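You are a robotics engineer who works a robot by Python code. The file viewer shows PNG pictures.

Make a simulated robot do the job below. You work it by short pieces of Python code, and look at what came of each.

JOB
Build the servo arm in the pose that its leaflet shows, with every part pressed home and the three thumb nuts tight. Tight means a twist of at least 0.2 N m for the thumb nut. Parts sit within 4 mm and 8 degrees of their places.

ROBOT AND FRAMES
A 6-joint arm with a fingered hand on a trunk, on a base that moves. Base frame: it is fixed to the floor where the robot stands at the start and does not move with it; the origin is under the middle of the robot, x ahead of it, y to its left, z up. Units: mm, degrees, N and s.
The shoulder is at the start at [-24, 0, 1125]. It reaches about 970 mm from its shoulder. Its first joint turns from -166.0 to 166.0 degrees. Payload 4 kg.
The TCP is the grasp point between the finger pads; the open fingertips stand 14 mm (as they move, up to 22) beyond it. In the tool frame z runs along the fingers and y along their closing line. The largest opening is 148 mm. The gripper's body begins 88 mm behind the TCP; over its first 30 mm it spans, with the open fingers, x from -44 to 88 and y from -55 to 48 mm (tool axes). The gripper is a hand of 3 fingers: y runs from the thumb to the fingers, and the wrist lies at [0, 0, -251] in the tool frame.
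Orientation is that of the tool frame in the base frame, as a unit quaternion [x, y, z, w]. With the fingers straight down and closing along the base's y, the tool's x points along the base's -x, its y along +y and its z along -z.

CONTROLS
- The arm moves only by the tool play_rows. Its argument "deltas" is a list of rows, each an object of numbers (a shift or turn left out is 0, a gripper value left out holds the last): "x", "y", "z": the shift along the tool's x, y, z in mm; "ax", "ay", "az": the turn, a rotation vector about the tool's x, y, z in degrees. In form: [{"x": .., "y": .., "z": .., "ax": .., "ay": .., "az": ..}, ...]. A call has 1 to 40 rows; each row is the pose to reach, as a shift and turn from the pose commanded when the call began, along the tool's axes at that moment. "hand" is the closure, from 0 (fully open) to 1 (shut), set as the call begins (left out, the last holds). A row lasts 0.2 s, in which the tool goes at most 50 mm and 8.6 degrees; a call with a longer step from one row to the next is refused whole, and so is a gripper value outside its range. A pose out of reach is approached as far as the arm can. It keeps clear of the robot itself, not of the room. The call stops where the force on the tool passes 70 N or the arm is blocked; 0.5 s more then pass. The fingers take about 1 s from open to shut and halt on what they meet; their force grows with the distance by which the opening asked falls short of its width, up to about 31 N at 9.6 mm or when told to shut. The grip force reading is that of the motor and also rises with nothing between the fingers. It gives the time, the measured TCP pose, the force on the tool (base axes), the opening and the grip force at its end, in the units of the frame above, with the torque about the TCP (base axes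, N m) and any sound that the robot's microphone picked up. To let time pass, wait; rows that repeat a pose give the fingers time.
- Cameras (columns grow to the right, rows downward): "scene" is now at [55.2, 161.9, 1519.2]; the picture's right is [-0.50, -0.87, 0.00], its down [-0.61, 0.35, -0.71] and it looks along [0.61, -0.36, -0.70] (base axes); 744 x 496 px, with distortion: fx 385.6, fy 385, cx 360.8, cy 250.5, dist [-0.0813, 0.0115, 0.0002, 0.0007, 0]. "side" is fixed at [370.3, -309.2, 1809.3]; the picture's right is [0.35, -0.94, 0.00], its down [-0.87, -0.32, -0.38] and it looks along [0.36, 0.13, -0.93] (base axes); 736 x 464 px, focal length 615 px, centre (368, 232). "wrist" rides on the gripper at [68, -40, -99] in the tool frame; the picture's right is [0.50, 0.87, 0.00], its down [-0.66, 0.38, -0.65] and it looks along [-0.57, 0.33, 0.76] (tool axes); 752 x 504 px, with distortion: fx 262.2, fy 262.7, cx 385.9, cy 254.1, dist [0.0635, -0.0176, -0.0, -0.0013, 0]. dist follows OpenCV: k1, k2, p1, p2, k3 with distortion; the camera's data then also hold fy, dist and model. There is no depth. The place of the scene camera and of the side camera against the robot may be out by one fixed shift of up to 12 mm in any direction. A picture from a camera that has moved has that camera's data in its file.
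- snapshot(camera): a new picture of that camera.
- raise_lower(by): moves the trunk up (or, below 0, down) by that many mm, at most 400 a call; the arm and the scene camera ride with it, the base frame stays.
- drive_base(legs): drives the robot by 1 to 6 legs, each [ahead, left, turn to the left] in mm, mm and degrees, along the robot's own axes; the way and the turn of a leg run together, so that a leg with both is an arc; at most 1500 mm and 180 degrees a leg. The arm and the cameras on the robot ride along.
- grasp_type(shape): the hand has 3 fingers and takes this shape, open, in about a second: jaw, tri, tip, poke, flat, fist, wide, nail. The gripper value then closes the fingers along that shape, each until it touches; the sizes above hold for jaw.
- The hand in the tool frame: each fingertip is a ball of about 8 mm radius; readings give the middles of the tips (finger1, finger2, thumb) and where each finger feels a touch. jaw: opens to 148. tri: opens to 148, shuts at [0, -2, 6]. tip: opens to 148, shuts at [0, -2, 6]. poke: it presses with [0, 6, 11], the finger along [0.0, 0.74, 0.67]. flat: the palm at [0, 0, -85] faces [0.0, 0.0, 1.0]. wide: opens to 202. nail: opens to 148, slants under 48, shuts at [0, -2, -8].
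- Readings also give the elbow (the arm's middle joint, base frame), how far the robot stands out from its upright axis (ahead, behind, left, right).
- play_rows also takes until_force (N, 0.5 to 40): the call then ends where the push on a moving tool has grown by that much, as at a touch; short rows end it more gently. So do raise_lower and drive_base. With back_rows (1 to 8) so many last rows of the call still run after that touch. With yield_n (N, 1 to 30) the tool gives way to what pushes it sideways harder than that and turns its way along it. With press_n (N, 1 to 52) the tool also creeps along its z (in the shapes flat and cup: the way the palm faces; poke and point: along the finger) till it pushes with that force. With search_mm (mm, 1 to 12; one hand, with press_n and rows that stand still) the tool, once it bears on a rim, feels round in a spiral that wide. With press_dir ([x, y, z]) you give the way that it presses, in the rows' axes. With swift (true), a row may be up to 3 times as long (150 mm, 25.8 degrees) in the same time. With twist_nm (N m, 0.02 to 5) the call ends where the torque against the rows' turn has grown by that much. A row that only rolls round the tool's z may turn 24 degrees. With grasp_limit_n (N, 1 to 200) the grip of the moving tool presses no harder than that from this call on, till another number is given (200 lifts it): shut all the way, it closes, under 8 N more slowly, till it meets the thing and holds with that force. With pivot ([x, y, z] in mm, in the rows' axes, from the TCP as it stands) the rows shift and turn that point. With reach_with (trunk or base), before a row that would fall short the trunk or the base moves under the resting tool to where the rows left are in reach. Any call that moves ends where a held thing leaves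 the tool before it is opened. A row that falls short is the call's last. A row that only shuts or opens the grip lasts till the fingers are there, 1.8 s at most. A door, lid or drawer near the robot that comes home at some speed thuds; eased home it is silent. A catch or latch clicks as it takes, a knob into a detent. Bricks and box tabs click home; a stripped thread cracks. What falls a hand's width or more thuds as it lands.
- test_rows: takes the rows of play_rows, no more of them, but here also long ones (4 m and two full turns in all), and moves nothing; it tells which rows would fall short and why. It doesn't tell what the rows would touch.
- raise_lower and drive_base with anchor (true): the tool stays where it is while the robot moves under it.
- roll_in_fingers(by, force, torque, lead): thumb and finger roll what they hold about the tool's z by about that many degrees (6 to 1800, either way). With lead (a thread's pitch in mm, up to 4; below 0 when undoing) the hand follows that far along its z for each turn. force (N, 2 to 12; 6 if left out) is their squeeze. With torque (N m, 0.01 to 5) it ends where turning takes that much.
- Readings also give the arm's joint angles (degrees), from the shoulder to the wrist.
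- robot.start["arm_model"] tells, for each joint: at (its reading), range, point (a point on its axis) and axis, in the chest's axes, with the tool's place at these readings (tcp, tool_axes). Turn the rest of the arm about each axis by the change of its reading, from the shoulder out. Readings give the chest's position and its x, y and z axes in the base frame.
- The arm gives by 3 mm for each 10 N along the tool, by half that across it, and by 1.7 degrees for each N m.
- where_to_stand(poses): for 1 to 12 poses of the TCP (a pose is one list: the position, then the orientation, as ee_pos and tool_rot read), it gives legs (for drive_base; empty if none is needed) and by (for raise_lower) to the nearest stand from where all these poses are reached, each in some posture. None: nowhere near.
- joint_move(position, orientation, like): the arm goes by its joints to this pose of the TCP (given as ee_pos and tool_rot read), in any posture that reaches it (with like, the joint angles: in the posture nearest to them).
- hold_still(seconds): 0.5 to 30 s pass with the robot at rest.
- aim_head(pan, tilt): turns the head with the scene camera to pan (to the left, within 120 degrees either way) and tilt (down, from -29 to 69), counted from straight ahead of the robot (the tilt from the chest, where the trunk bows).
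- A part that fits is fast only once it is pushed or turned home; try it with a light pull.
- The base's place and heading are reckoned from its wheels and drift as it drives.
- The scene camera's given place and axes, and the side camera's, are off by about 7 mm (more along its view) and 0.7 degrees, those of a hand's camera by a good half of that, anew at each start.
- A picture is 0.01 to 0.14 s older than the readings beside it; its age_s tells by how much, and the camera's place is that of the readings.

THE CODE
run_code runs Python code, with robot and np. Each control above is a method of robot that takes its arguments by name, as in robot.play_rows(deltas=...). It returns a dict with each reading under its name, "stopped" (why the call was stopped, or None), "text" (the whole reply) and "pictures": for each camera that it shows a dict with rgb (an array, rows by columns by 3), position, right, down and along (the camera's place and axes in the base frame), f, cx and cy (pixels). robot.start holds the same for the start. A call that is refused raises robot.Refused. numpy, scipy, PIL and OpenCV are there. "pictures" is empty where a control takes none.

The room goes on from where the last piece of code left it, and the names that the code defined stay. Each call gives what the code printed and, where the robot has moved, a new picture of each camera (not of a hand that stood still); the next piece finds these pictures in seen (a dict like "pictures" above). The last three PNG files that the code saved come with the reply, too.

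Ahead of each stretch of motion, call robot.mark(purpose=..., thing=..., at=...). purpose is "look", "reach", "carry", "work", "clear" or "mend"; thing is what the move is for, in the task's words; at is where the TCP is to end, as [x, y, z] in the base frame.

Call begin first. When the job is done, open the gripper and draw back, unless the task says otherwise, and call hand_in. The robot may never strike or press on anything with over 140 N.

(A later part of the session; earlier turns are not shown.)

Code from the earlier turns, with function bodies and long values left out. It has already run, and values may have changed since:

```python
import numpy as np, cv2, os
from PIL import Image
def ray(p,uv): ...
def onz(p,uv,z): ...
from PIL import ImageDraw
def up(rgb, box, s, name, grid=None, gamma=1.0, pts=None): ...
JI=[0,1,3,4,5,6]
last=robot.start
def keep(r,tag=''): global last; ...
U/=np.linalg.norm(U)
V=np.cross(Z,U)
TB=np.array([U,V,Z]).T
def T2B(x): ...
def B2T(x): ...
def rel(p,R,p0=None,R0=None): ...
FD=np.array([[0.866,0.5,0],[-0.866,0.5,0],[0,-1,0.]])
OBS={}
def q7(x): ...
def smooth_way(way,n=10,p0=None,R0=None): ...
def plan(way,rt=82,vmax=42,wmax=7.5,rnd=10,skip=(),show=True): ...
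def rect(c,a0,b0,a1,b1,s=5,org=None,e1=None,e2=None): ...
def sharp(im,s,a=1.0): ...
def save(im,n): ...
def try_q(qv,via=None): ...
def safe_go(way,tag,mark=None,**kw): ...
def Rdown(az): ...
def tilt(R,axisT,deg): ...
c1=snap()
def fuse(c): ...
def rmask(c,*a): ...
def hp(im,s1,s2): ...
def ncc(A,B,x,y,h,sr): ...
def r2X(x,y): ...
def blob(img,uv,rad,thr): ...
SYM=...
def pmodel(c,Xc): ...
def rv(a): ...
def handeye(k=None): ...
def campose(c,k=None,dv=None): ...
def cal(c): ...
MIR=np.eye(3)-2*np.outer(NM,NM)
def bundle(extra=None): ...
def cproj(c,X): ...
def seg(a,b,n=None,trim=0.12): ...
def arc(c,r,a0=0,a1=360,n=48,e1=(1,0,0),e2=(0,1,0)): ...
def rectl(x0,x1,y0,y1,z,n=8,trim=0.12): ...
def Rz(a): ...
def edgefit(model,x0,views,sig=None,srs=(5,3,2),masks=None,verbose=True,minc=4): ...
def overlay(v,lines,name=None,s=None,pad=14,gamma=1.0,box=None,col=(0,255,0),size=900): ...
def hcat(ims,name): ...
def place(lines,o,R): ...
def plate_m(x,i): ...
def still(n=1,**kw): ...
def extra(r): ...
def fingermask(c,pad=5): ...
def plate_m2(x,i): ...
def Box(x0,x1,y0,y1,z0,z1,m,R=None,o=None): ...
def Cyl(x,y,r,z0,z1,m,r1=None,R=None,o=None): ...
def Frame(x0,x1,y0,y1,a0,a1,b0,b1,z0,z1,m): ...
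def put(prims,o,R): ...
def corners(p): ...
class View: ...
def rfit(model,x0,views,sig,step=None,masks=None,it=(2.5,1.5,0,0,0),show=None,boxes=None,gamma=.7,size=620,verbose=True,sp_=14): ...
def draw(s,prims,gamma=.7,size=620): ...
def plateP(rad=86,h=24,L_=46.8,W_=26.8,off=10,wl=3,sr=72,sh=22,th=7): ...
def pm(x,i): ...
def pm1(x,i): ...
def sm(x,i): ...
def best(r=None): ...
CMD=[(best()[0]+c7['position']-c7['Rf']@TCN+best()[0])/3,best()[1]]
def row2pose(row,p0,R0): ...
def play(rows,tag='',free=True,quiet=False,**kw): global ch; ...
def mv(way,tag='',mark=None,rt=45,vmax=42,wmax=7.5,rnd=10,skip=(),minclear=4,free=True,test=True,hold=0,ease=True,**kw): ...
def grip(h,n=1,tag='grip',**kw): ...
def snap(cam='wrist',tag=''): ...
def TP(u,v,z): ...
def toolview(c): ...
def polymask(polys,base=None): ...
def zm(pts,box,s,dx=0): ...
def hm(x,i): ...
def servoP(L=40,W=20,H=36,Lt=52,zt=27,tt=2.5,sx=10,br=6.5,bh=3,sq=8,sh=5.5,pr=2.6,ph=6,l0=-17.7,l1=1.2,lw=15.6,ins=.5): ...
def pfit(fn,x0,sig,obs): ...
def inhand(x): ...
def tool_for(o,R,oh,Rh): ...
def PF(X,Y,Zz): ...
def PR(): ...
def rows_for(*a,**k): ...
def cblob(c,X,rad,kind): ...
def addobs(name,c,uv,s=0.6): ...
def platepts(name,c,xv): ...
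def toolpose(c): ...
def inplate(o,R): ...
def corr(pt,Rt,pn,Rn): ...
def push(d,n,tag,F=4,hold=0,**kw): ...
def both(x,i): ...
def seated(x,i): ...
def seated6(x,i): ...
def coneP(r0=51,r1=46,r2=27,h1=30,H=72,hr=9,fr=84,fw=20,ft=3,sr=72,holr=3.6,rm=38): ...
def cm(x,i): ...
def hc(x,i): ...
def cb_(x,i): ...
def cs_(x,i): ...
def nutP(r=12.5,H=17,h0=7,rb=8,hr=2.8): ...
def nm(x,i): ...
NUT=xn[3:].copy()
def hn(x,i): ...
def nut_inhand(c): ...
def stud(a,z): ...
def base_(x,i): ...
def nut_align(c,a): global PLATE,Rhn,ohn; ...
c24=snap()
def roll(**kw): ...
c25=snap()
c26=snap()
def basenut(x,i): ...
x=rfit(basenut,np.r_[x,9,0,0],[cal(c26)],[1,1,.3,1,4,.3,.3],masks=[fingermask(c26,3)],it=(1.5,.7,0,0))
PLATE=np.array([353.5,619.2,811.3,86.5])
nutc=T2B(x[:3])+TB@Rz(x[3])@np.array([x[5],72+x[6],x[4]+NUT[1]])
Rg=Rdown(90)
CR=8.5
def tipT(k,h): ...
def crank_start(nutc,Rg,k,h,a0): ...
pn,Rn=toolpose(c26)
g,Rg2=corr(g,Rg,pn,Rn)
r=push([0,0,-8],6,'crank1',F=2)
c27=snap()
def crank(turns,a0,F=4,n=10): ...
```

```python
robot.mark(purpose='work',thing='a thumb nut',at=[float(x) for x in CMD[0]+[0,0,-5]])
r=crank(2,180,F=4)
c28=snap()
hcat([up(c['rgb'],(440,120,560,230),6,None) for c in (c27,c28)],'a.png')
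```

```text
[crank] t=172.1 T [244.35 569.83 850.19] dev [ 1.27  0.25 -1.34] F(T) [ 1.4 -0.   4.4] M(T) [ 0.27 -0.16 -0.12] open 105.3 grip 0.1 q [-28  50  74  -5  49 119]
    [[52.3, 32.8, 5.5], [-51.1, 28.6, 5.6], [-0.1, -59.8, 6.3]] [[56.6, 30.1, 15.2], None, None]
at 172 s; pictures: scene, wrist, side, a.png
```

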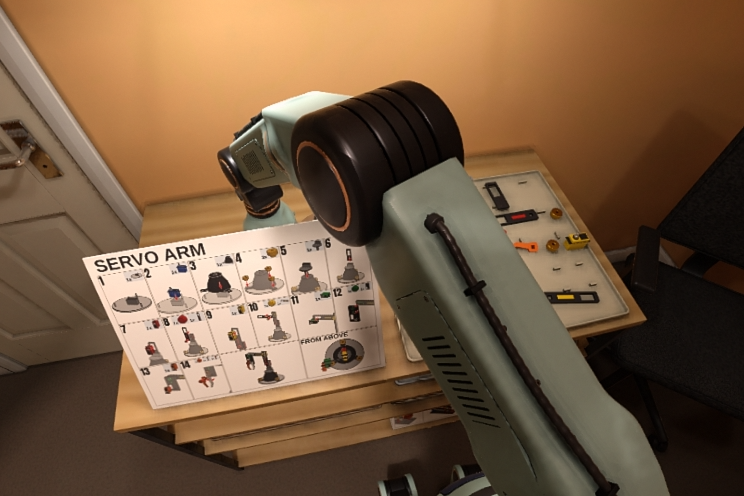

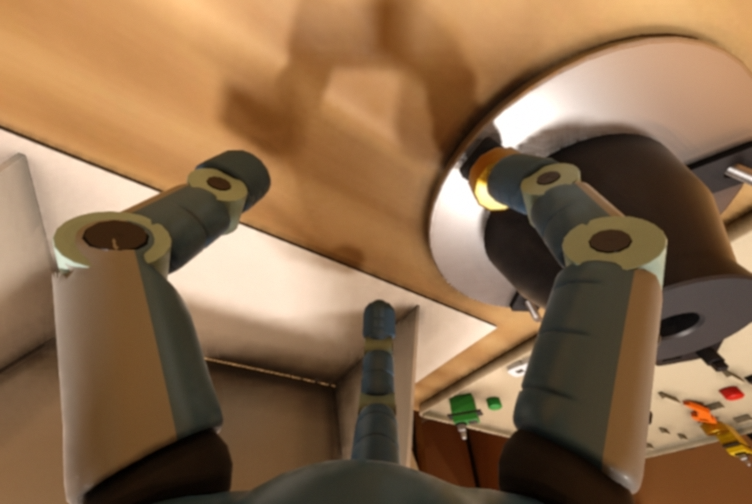

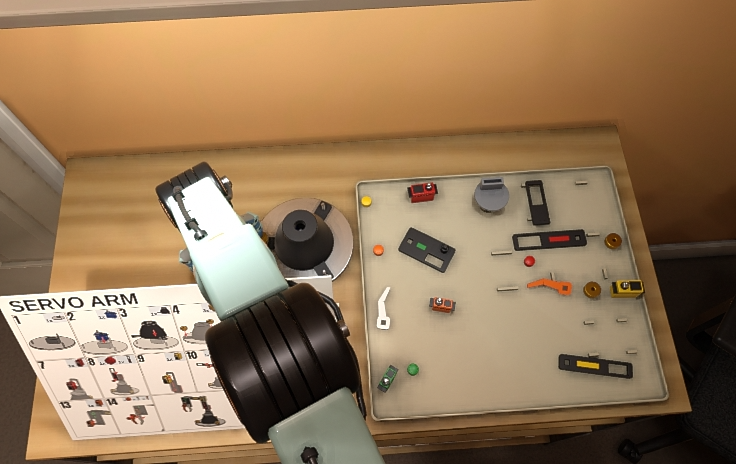

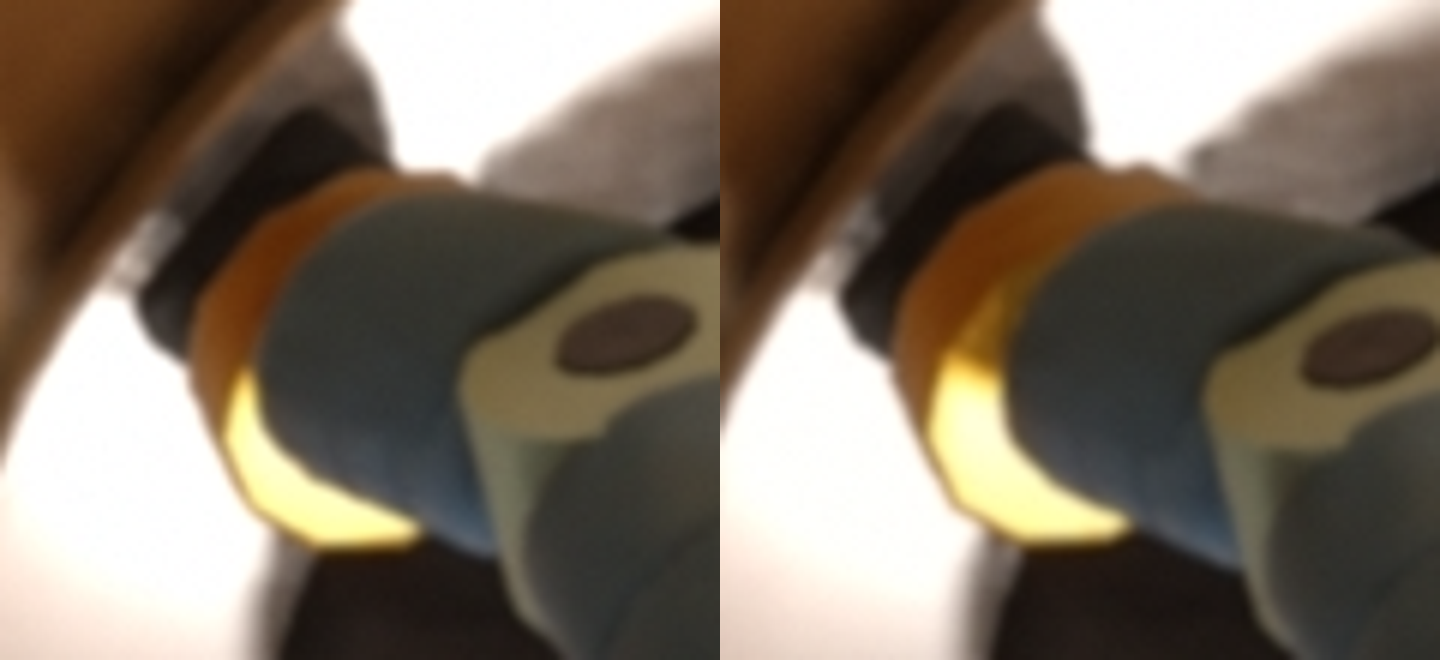

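```python
nutc=TP(281.6,622.2,838.3); TIPK=np.array([51.9,29.9,6.4]); Rg=Rdown(90)
def rimpose(a,r,dz=0): return nutc+T2B([r*np.cos(np.radians(a)),r*np.sin(np.radians(a)),-6.0+dz])-Rg@TIPK,Rg
pb,Rb=best()
way=[(pb+[0,0,5],Rg),rimpose(250,24,18),rimpose(300,25,14),rimpose(300,25,0)]
mv(way,'rim0',('work','a thumb nut'),rt=60,vmax=10,rnd=1,minclear=-5,hold=2)
for rr in (19,17,15.5):
    r=mv(rimpose(300,rr),'rim1',rt=60,minclear=-5,hold=2,free=False); print(r['fingertips'][0],r.get('touch'))
    if np.linalg.norm(r['mean force'])>3.2: break
c29=snap()
r=mv([rimpose(a,rr) for a in (290,280,270)],'rim2',rt=60,minclear=-5,hold=2,free=False,rnd=0,vmax=3.5,ease=False); print(r['fingertips'][0],r.get('touch'))
c30=snap()
hcat([up(c['rgb'],(390,90,560,230),4,None) for c in (c29,c30)],'a.png')
```

```text
[rim0] t=174.1 T [264.97 547.97 839.04] dev [ 0.77 -0.68  0.34] F(T) [0.2 0.  0.5] M(T) [-0.01  0.   -0.02] open 103.0 grip 0.1 q [-27  47  82  -5  44 116]
   meanF(T) [ 0.01 -0.12 -0.21]
[rim1] t=175.2 T [261.92 552.63 839.84] dev [ 0.72 -1.21  1.14] F(T) [ 1.7 -3.   0.8] M(T) [ 0.04 -0.04 -0.21] open 102.1 grip 0.1 q [-27  48  81  -5  44 117]
   meanF(T) [ 1.19 -2.67  0.83]
[48.8, 30.9, 5.6] [[56.8, 28.8, 2.5], None, None]
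[rim1] t=176.3 T [261.7  553.63 839.75] dev [ 1.5  -1.95  1.05] F(T) [ 5.5 -7.7  3.5] M(T) [ 0.17 -0.09 -0.46] open 102.6 grip 0.0 q [-27  48  80  -5  45 118]
   meanF(T) [ 4.53 -6.59  3.09]
[48.8, 30.9, 5.6] [[55.9, 27.1, 2.7], None, None]
[rim2] t=177.8 T [252.06 551.09 839.34] dev [ 0.36 -2.21  0.64] F(T) [ 3.4 -6.9  3. ] M(T) [ 0.17 -0.08 -0.39] open 102.5 grip 0.0 q [-28  48  80  -5  45 119]
   meanF(T) [ 4.76 -7.08  2.11]
[50.7, 25.8, 5.7] [[59.5, 27.8, 2.6], None, None]
at 178 s; pictures: scene, wrist, side, a.png
```

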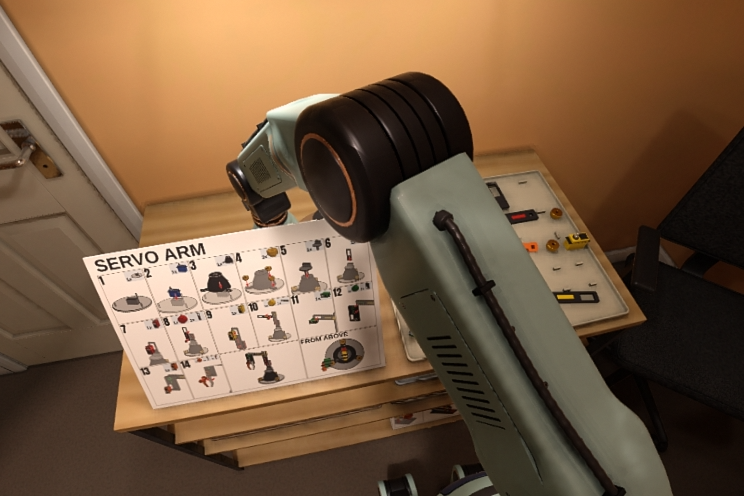

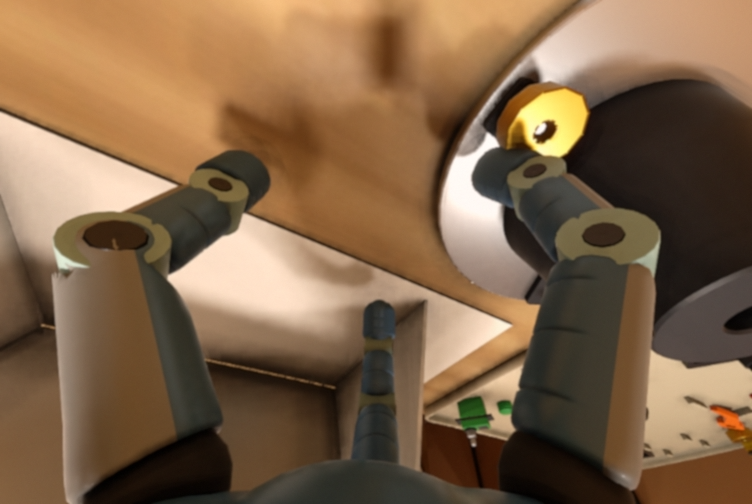

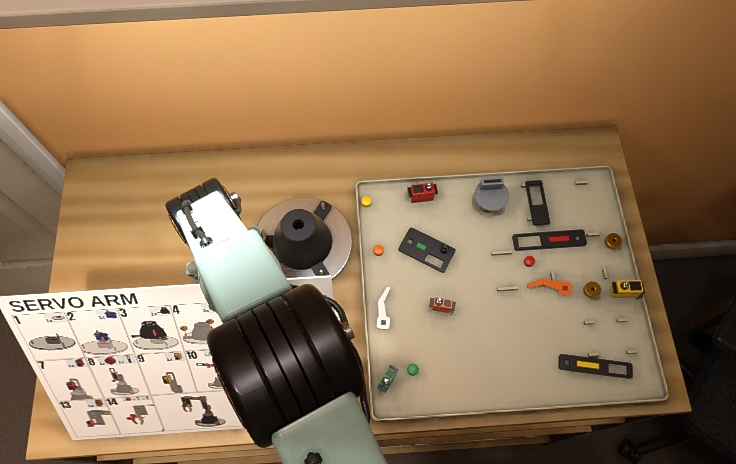

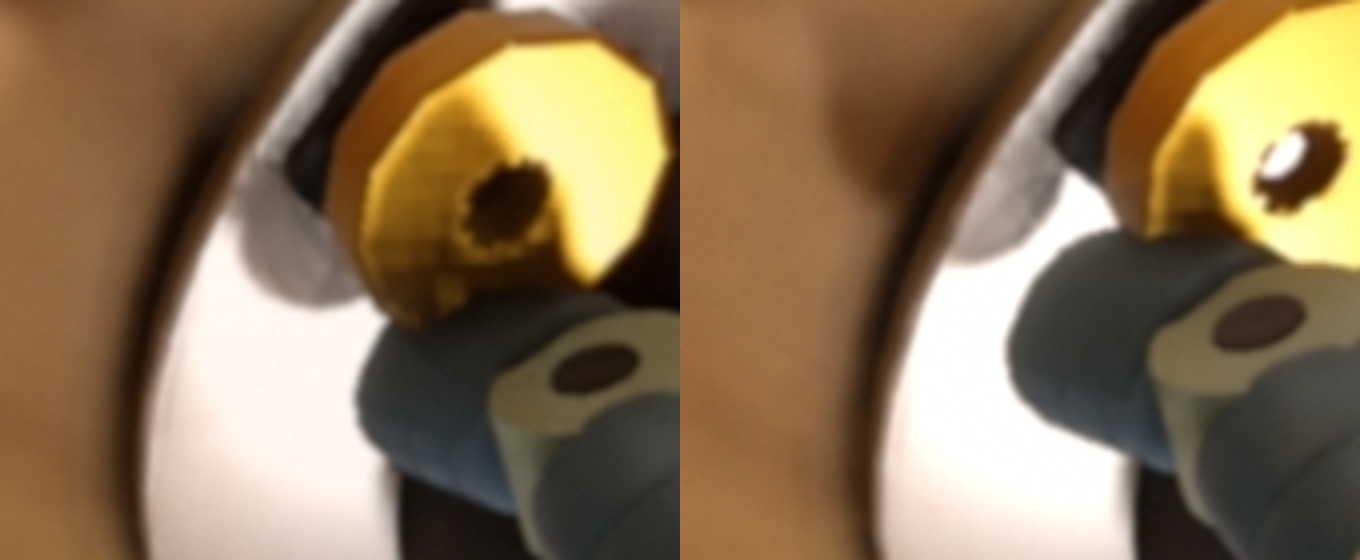

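```python
r=mv(rimpose(270,23),'rim3',rt=60,minclear=-5,hold=1,free=False)
c31=snap()
def poly10(r,z0,z1,m,yaw):
    w=r*np.tan(np.radians(18)); return [Box(-r,r,-w,w,z0,z1,m+str(k),R=Rz(yaw+36*k)) for k in range(5)]
def nut_yaw(c,ctr,show=False):
    """angle (mod 36) of the nut's corners from its top outline"""
    v=cal(c); best_=[]
    im=rect(v,-20,-20,20,20,8,org=ctr,e1=U,e2=V); return im
ims=[]
for c in (c26,c27,c29,c30,c31):
    im=Image.fromarray(nut_yaw(c,TP(281.6,622.2,838.8))); d=ImageDraw.Draw(im); d.line([(160,150),(160,170)],fill=(0,255,0)); d.line([(150,160),(170,160)],fill=(0,255,0)); ims.append(im)
hcat(ims,'a.png')
```

```text
[rim3] t=178.5 T [251.88 546.16 838.21] dev [ 0.18 -1.14 -0.49] F(T) [ 0.2 -5.1  2.2] M(T) [ 0.13 -0.03 -0.18] open 104.6 grip 0.1 q [-28  48  81  -5  44 118]
at 179 s; pictures: scene, wrist, side, a.png
```

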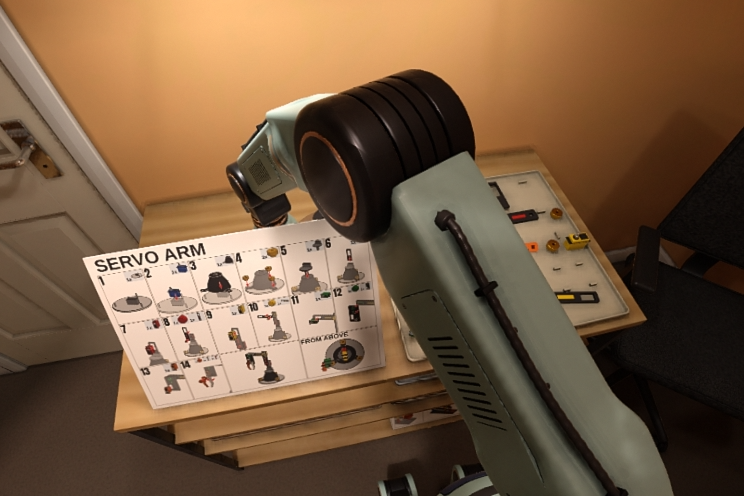

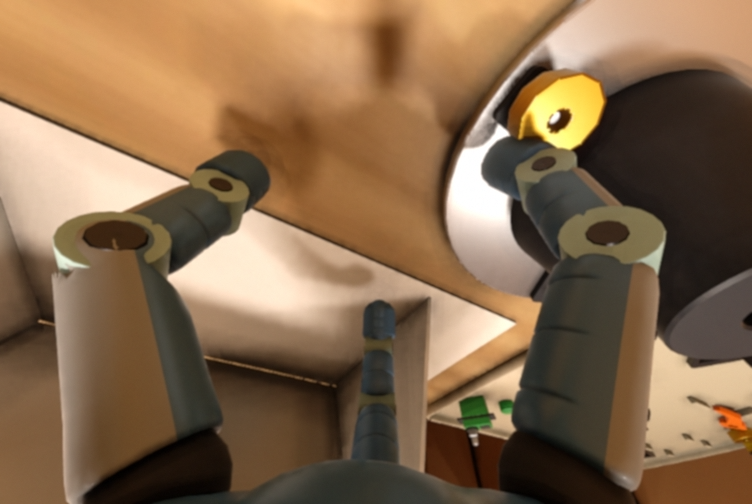

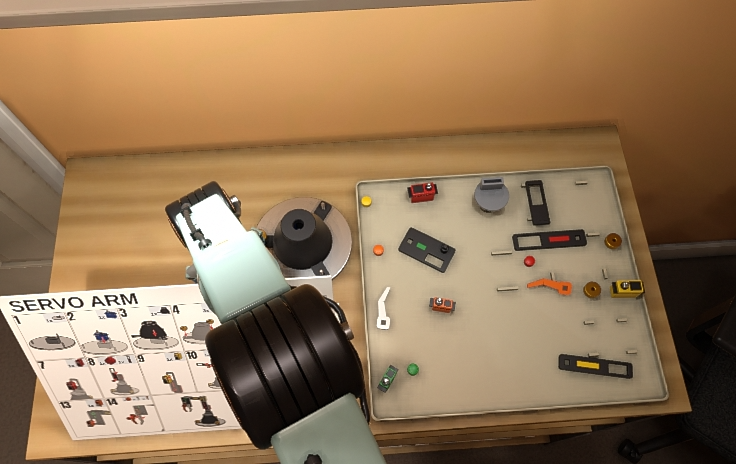

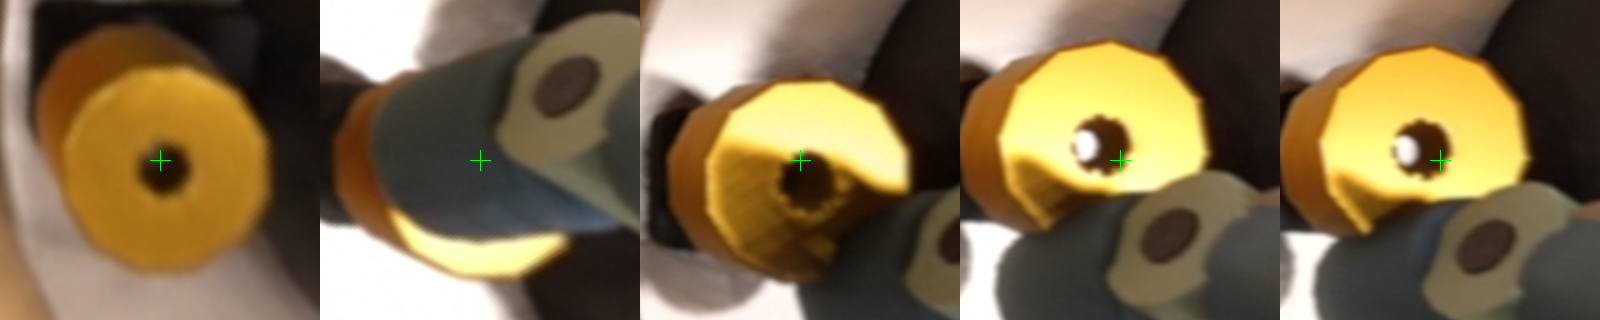

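```python
r=mv([rimpose(268,31,2),rimpose(262,33,22)],'rim4',('clear','a thumb nut'),rt=60,minclear=-5,rnd=1,vmax=14)
c32=snap(); s32=snap('side')
tvw=toolview(c1)
def mirror_tri(a,b):
    m=dict(tvw); m['position']=MIR@tvw['position']
    ra=MIR@ray(tvw,a); rb=ray(tvw,b); A=np.zeros((3,3));bb=np.zeros(3)
    for o,v in ((MIR@tvw['position'],ra),(tvw['position'],rb)):
        M=np.eye(3)-np.outer(v,v);A+=M;bb+=M@o
    return np.linalg.solve(A,bb)
e_r=FD[0]; e_t=np.array([0.5,-0.866,0])
def onplane(uv,w):
    v=ray(tvw,uv); t=(w-tvw['position']@e_t)/(v@e_t); X=tvw['position']+t*v; return np.array([X@e_r,X[2]])
for a,b in SYM: X=mirror_tri(a,b); print('screw',X@e_r,X@e_t,X[2])
for w in (9,11):
  print('w',w)
  for n,(d,k) in dict(open=((580,161),(600,238)),r50=((518,183),(588,238)),r40=((498,189),(571,238)),r30=((471,201),(540,242)),nut19=((445,212),(510,247)),shut=((420,217),(476,255))).items(): print(n,onplane(d,w),onplane(k,w))
x=rfit(basenut,np.r_[352,620,811.3,83,9.5,0,0],[cal(c32),cal(s32)],[3,3,.3,3,3,.2,.2],masks=[fingermask(c32,3),None],it=(3,2,1,.5,0,0))
draw(View(cal(c32),basenut(x,0),box=(420,20,752,330)),basenut(x,0),size=1000).save('a.png')
```

```text
[rim4] t=179.6 T [246.54 537.42 860.18] dev [-0.56 -0.2  -0.52] F(T) [-0.6  0.3 -0.7] M(T) [-0.03  0.01 -0.02] open 104.6 grip 0.0 q [-29  45  83  -5  46 119]
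screw 71.08520806465405 19.17578682239087 -31.928823187467817
screw 66.95666813711837 7.1987864218286735 -47.11572679386316
w 9
open [ 77.62 -17.55] [ 66.34 -48.78]
r50 [ 60.86 -14.58] [ 64.55 -47.6 ]
r40 [ 54.83 -12.86] [ 61.86 -45.83]
r30 [ 45.27 -12.67] [ 55.8  -43.56]
nut19 [ 35.36 -12.15] [ 49.02 -41.49]
shut [25.41 -7.9 ] [ 40.01 -39.72]
w 11
open [ 76.38 -20.37] [ 65.49 -50.51]
r50 [ 60.21 -17.5 ] [ 63.77 -49.37]
r40 [ 54.39 -15.84] [ 61.17 -47.66]
r30 [ 45.16 -15.66] [ 55.32 -45.48]
nut19 [ 35.59 -15.15] [ 48.78 -43.47]
shut [ 25.99 -11.05] [ 40.08 -41.76]
fit [352.21 618.4  810.63  84.27   9.58  -0.54   0.11] 
   +- [0.03 0.03 0.05 0.03 0.08 0.05 0.05] res [17.8, 21.8] last step 0.18
at 180 s; pictures: scene, wrist, side, a.png
```

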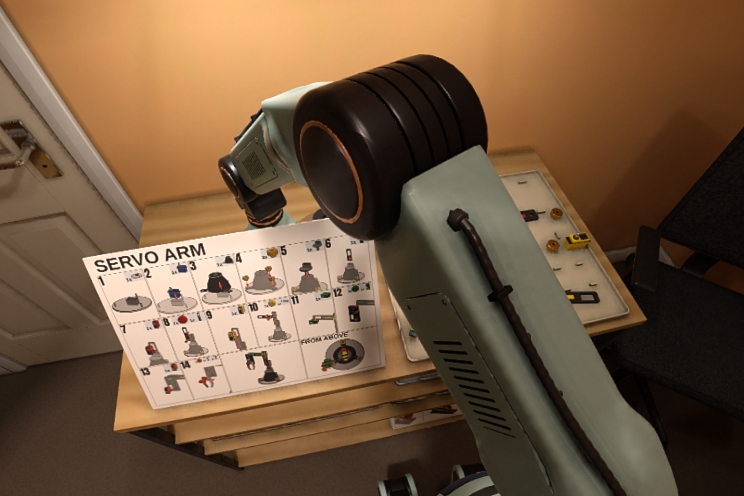

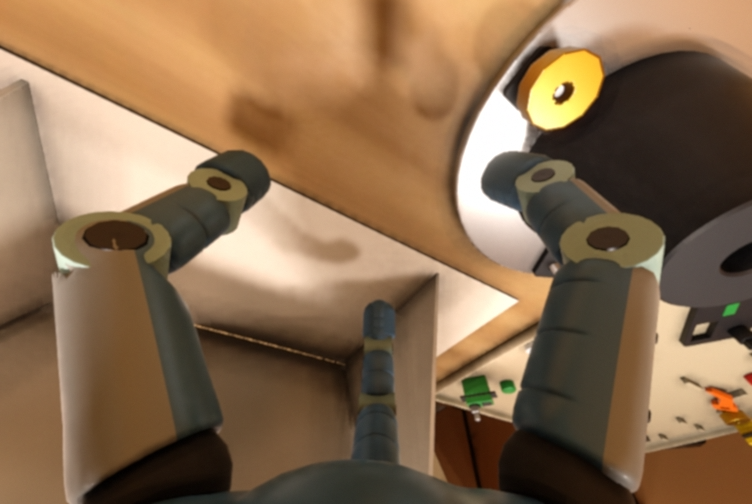

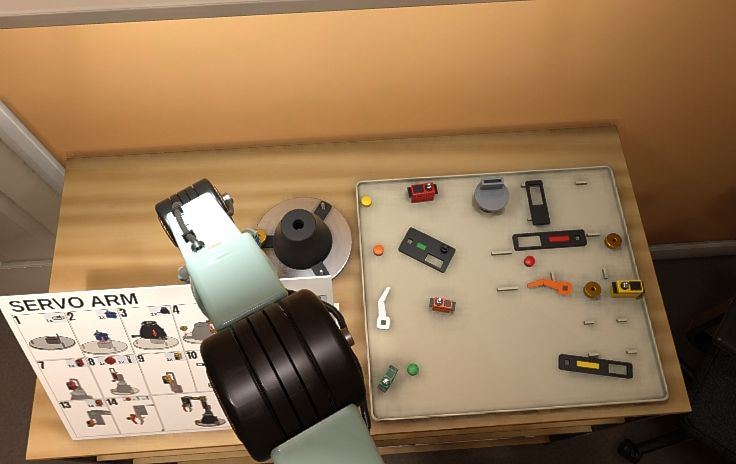

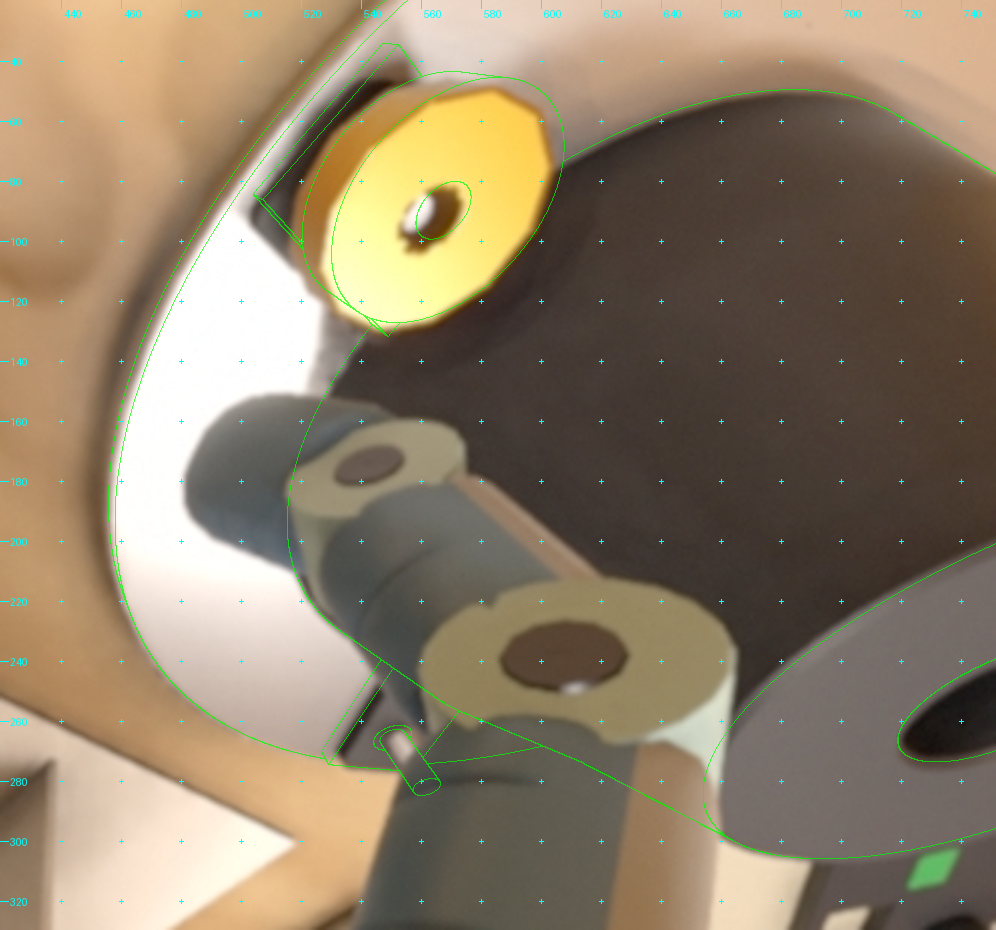

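```python
def finger_chain(rt):
    xs=[8,19,30,40,50,82]; I=lambda a:np.interp(rt,xs,a)
    return np.array([[35,-90,12],[I([40,49,56,62,64.5,66]),I([-40,-41.5,-43.6,-46,-47.6,-49]),11.5],[I([25.4,35.4,45,54.8,61,77.6]),I([-8,-12,-12.7,-13,-14.6,-17.5]),10.5],[rt,6,8.5]])
def hand_spheres(rt=82):
    S_=[]
    for d,r1 in zip(FD,np.broadcast_to(rt,3)):
        c=finger_chain(r1)
        for k,ts in enumerate(((0,.33,.66),(0,.33,.66),(0,.5,1))):
            for t in ts: q=c[k]+(c[k+1]-c[k])*t; S_.append(np.r_[d*q[0]+[0,0,q[1]],q[2]])
    S_+=[[0,0,-125,45],[0,0,-160,42],[0,0,-200,48],[0,0,-251,62],[75,-44,-108,20],[52,-30,-120,15]]
    return np.array(S_,float)
_prof=np.array([(np.interp(h,[0,30,52,74.7],[51.5,45,35.5,28.2]),h) for h in np.linspace(0,74.7,40)]+[(r_,74.7) for r_ in np.linspace(0,28,12)])
def cone_clear(X):
    q=(X[:,:3]-T2B(PLATE[:3])); rz=np.c_[np.hypot(q[:,0],q[:,1]),q[:,2]]
    d=np.linalg.norm(rz[:,None]-_prof[None],axis=2).min(1); ins=(rz[:,1]<74.7)&(rz[:,0]<np.interp(rz[:,1],_prof[:40,1],_prof[:40,0]))
    return np.where(ins,-d,d)-X[:,3]
def nutpose(ctr,out_az,az0,tau,phi):
    """ctr: middle of the nut's head; lean tau outward; phi clockwise from the middle of the stroke"""
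    ax=T2B([-np.sin(np.radians(out_az)),np.cos(np.radians(out_az)),0])
    R=Rz(-phi)@rv(ax*tau)@Rdown(az0); return ctr-R@np.array([0,0,5.5]),R
def hclear(p,R,rt): H=hand_spheres(rt); return cone_clear(np.c_[p+H[:,:3]@R.T,H[:,3]]).min()
PLATE=np.array([352.2,618.4,811.3,84.3])
for h in (22,17):
  for tau in (0,10,15,20):
    for rt in (19,25):
        print(h,tau,rt,[round(hclear(*nutpose(stud(90,h),174.3,84.3,tau,phi),rt),1) for phi in (0,15,20,25,30,35,40,45)])
print(B2T(onz(cal(c32),(563.5,92),838.5)),B2T(nutpose(stud(90,h),174.3,84.3,15,0)[1][:,2]))
```

```text
22 0 19 [np.float64(8.2), np.float64(0.8), np.float64(-1.8), np.float64(-4.3), np.float64(-6.7), np.float64(-8.8), np.float64(-11.2), np.float64(-13.8)]
22 0 25 [np.float64(7.6), np.float64(-0.5), np.float64(-3.3), np.float64(-6.4), np.float64(-9.0), np.float64(-12.0), np.float64(-14.4), np.float64(-16.3)]
22 10 19 [np.float64(9.3), np.float64(3.7), np.float64(1.7), np.float64(-0.2), np.float64(-2.6), np.float64(-4.8), np.float64(-6.8), np.float64(-8.5)]
22 10 25 [np.float64(8.2), np.float64(1.9), np.float64(-0.6), np.float64(-3.0), np.float64(-5.0), np.float64(-7.6), np.float64(-9.5), np.float64(-12.2)]
22 15 19 [np.float64(9.6), np.float64(4.9), np.float64(2.9), np.float64(1.0), np.float64(-0.8), np.float64(-2.8), np.float64(-4.7), np.float64(-6.7)]
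22 15 25 [np.float64(8.6), np.float64(2.5), np.float64(0.7), np.float64(-1.5), np.float64(-3.7), np.float64(-5.6), np.float64(-7.7), np.float64(-10.0)]
22 20 19 [np.float64(10.0), np.float64(5.6), np.float64(4.2), np.float64(2.3), np.float64(0.5), np.float64(-1.0), np.float64(-2.7), np.float64(-4.7)]
22 20 25 [np.float64(9.1), np.float64(3.0), np.float64(1.2), np.float64(-0.5), np.float64(-2.2), np.float64(-4.1), np.float64(-6.0), np.float64(-7.8)]
17 0 19 [np.float64(7.1), np.float64(-1.2), np.float64(-3.8), np.float64(-6.4), np.float64(-8.6), np.float64(-10.9), np.float64(-13.0), np.float64(-15.2)]
17 0 25 [np.float64(6.5), np.float64(-2.1), np.float64(-5.3), np.float64(-8.3), np.float64(-11.6), np.float64(-13.9), np.float64(-16.4), np.float64(-18.3)]
17 10 19 [np.float64(8.2), np.float64(2.6), np.float64(0.3), np.float64(-2.2), np.float64(-4.6), np.float64(-6.8), np.float64(-8.8), np.float64(-11.5)]
17 10 25 [np.float64(7.1), np.float64(0.7), np.float64(-1.9), np.float64(-4.3), np.float64(-6.8), np.float64(-9.4), np.float64(-12.1), np.float64(-14.3)]
17 15 19 [np.float64(8.5), np.float64(3.8), np.float64(1.7), np.float64(-0.2), np.float64(-2.4), np.float64(-4.7), np.float64(-6.7), np.float64(-8.5)]
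17 15 25 [np.float64(7.5), np.float64(1.5), np.float64(-0.5), np.float64(-3.0), np.float64(-5.3), np.float64(-7.4), np.float64(-9.3), np.float64(-12.0)]
17 20 19 [np.float64(8.9), np.float64(4.5), np.float64(2.9), np.float64(1.0), np.float64(-0.8), np.float64(-2.6), np.float64(-4.7), np.float64(-6.7)]
17 20 25 [np.float64(8.0), np.float64(2.0), np.float64(0.1), np.float64(-1.7), np.float64(-3.9), np.float64(-5.9), np.float64(-7.9), np.float64(-9.8)]
[279.66 623.84 838.5 ] [ 0.26 -0.03 -0.97]
at 180 s; pictures: none, as the robot has not moved
```

```python
NS=dict(c=TP(279.7,623.8,833.3),out=174.3,az=84.3,tau=12,amp=20)
def npose(phi,dz=0):
    p,R=nutpose(NS['c']+[0,0,1.0+dz],NS['out'],NS['az'],NS['tau'],phi); return p-R@[-.3,1.0,0],R
pa,Ra=npose(-NS['amp']); ou=T2B([np.cos(np.radians(NS['out'])),np.sin(np.radians(NS['out'])),0])
p0_,R0_=npose(0)
way=[(p0_+ou*22+T2B([0,-35,45]),R0_),(p0_+ou*8+[0,0,30],R0_),(p0_+ou*2+[0,0,16],R0_)]
w=smooth_way(way,5,*CMD); print(min(hclear(p,R,30) for p,R in w))
mv(way,'nutA8',('reach','a thumb nut'),rt=30,hand=0.72,rnd=5,vmax=22,minclear=-10,hold=1); print(last['fingertips'])
c33=snap()
def nutfit(c,ctr,sz=3):
    f=lambda x,i:put(nutP(*NUT),T2B(x)-[0,0,NUT[1]-5.2],TB)
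    x=rfit(f,B2T(ctr),[cal(c)],[2,2,sz],masks=[fingermask(c,1)],it=(2,1,0,0,0)); return T2B(x),f(x,0)
ctr,pr=nutfit(c33,NS['c'],1); draw(cal(c33),pr,size=500).save('a.png')
```

```text
14.951308284498293
[nutA8] t=181.5 T [274.66 624.21 855.15] dev [-0.97 -0.3  -0.32] F(T) [-0.5 -0.3 -0.3] M(T) [-0.   -0.01 -0.01] open 39.8 grip 0.0 q [-28  61  50 -15  69 126]
[[25.2, 13.6, 5.5], [-24.5, 13.7, 5.6], [-0.3, -28.5, 6.6]]
fit [279.25 624.24 833.75] 
   +- [0.13 0.16 0.23] res [7.9] last step 0.01
at 182 s; pictures: scene, wrist, side, a.png
```

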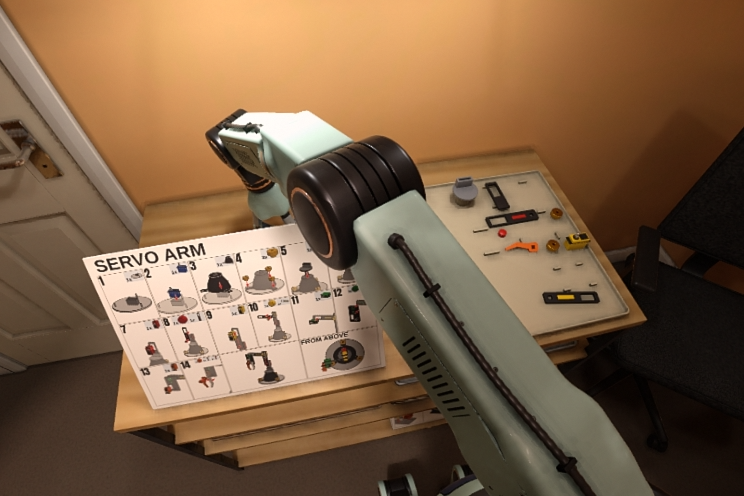

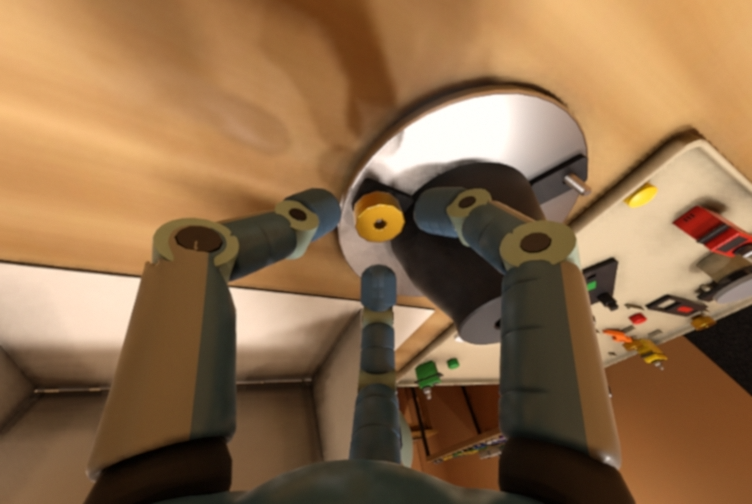

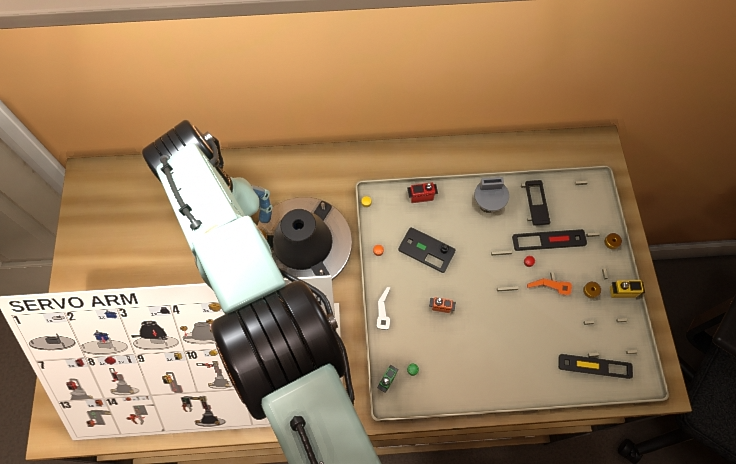

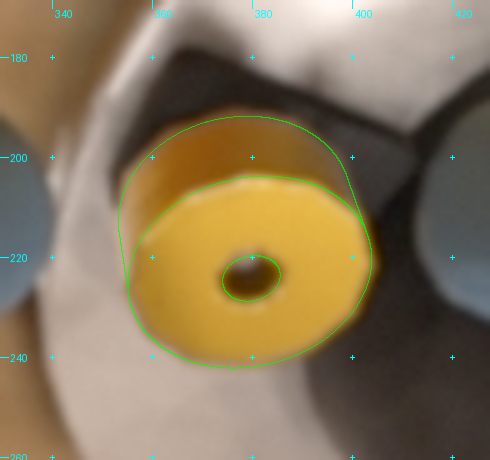

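```python
pn,Rn=toolpose(c33); CMD[0]=(CMD[0]+2*pn)/3
NS['c']=ctr.copy()
def arcrows(a,b,pre=0,post=0,step=8.2):
    n=int(np.ceil(abs(b-a)/step)); rows=[rel(*npose(a),*CMD)]*pre+[rel(*npose(a+(b-a)*k/n),*CMD) for k in range(1,n+1)]
    return rows+[rows[-1]]*post
A=NS['amp']
robot.mark(purpose='work',thing='a thumb nut',at=[float(v) for v in npose(A)[0]])
r=mv([npose(-6,4),npose(-A)],'n_in',rt=24,hand=0.775,rnd=1,vmax=8,minclear=-10,hold=2,free=False); print(r['fingertips'],r.get('touch'))
ca=snap()
r=play(arcrows(-A,A,pre=2,post=2),'n_turn',free=False,hand=0.9); print(r['fingertips'],r.get('touch'))
cb=snap()
r=play(arcrows(A,-A,pre=1,post=0),'n_back',free=False,hand=0.775); print(r['fingertips'],r.get('touch'))
cc=snap()
hcat([Image.fromarray(rect(cal(c),-20,-20,20,20,10,org=NS['c']+[0,0,5.2],e1=U,e2=V)) for c in (ca,cb,cc)],'a.png')
```

```text
[n_in] t=183.0 T [277.14 623.98 840.08] dev [ 0.02 -0.03  0.16] F(T) [-0.  -0.3  1.1] M(T) [0.01 0.   0.  ] open 34.8 grip 0.1 q [-28  59  58 -18  60 110]
   meanF(T) [ 0.07  0.11 -0.45]
[[20.7, 11.5, 6.0], [-21.4, 11.9, 6.0], [-0.1, -24.5, 6.3]] None
[n_turn] t=185.9 T [278.81 627.41 839.21] dev [ 1.34  1.98 -0.71] F(T) [ 3.8  3.4 -0.9] M(T) [0.03 0.07 0.05] open 22.3 grip 25.7 q [-26  66  43 -12  74 143]
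   meanF(T) [ 3.72  2.89 -0.1 ]
[[15.1, 6.9, 5.2], [-15.8, 10.8, 5.9], [0.1, -16.1, 3.5]] [[10.1, 5.2, 4.0], [-12.1, 9.1, 4.9], [-1.3, -11.0, 5.7]]
[n_back] t=188.6 T [276.89 623.55 839.15] dev [-0.23 -0.46 -0.76] F(T) [ 0.3 -0.  -0.3] M(T) [-0.   -0.01 -0.06] open 32.9 grip 0.1 q [-28  59  58 -18  60 110]
[[22.0, 12.1, 5.9], [-21.6, 13.2, 6.4], [-0.8, -24.4, 5.9]] None
at 189 s; pictures: scene, wrist, side, a.png
```

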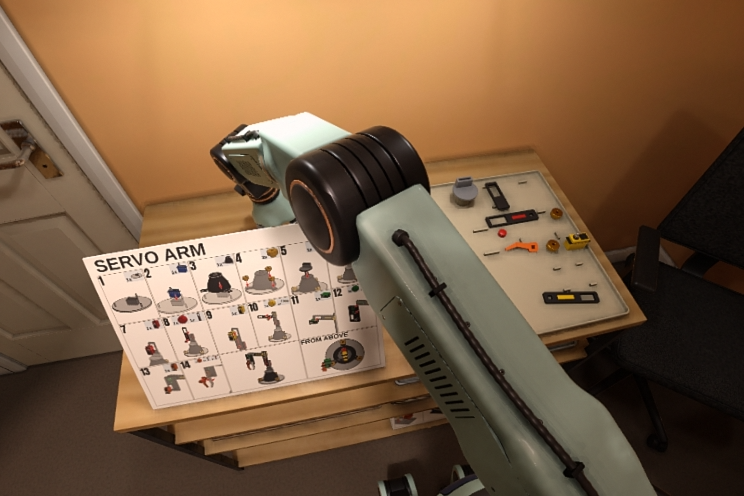

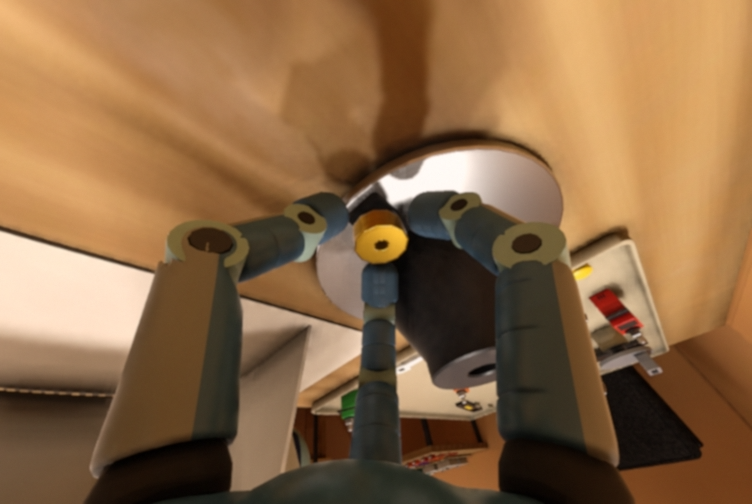

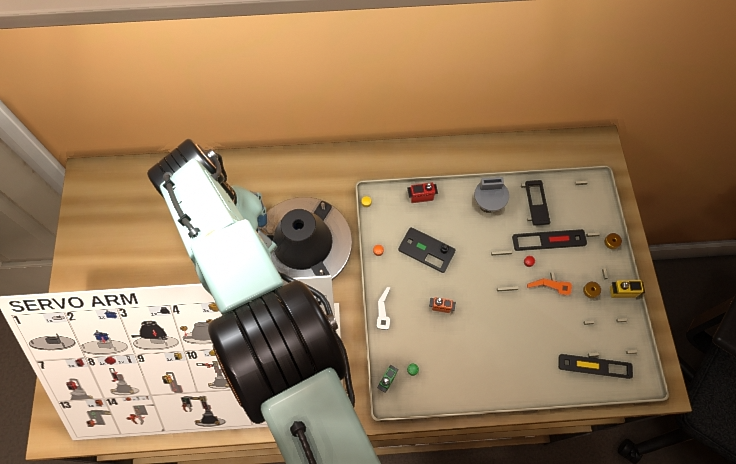

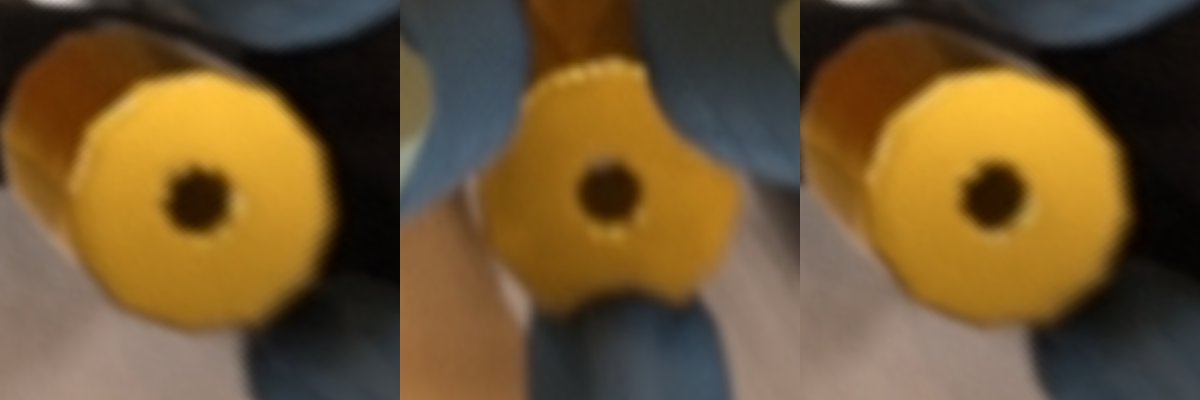

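```python
def npose(phi,dz=0):
    p,R=nutpose(NS['c']+[0,0,1.0+dz],NS['out'],NS['az'],NS['tau'],phi); return p-R@[-1.1,0.8,0],R
def strokes(n,A=20,stopM=0.16):
    for k in range(n):
        r=play(arcrows(-A,A,pre=1,post=0),'n_turn',free=False,quiet=True,hand=0.9)
        Mz=r['torque'][2]; F=B2T(r['wrist_force']); h=r.get('heard','')
        print(k,'Mz %.2f'%Mz,'F',F.round(1),'g',r['grip_force'],h,r['stopped'] or '')
        if Mz>stopM or r['stopped'] or h or np.linalg.norm(F)>9: return False
        r=play(arcrows(A,-A,pre=1,post=0),'n_back',free=True,quiet=True,hand=0.775)
        if r['stopped'] or 'heard' in r: print(r['stopped'],r.get('heard')); return False
    return True
def nutrel(c):
    """nut height above the cone's foot, from one picture"""
    v=cal(c); ctr,_=nutfit(c,NS['c'],3); return ctr
z0=nutrel(cc)
ok=strokes(9); print(last['time_s'])
cd=snap(); z1=nutrel(cd); print(B2T(z0),B2T(z1))
hcat([up(c['rgb'],(335,175,425,275),7,None) for c in (cc,cd)],'a.png')
```

```text
fit [279.64 623.84 832.55] 
   +- [0.15 0.1  0.17] res [8.2] last step 0.21
0 Mz 0.02 F [1.  1.  0.3] g 15.9  
1 Mz 0.01 F [2.7 0.9 0. ] g 26.0  
2 Mz 0.05 F [1.1 3.  0.2] g 24.8  
3 Mz 0.05 F [-0.9 -1.8  0.8] g 22.5  
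4 Mz 0.03 F [-0.4  1.6  0.4] g 26.0  
5 Mz 0.03 F [ 0.8  1.6 -0.2] g 19.7  
6 Mz 0.04 F [1.7 2.  0.5] g 22.5  
7 Mz 0.03 F [ 1.4  0.8 -0.9] g 18.9  
8 Mz 0.05 F [ 0.5 -1.8 -0.1] g 18.5  
227.4
fit [279.44 623.96 832.98] 
   +- [0.11 0.08 0.13] res [10.9] last step 0.09
[279.64 623.84 832.55] [279.44 623.96 832.98]
at 227 s; pictures: scene, wrist, side, a.png
```

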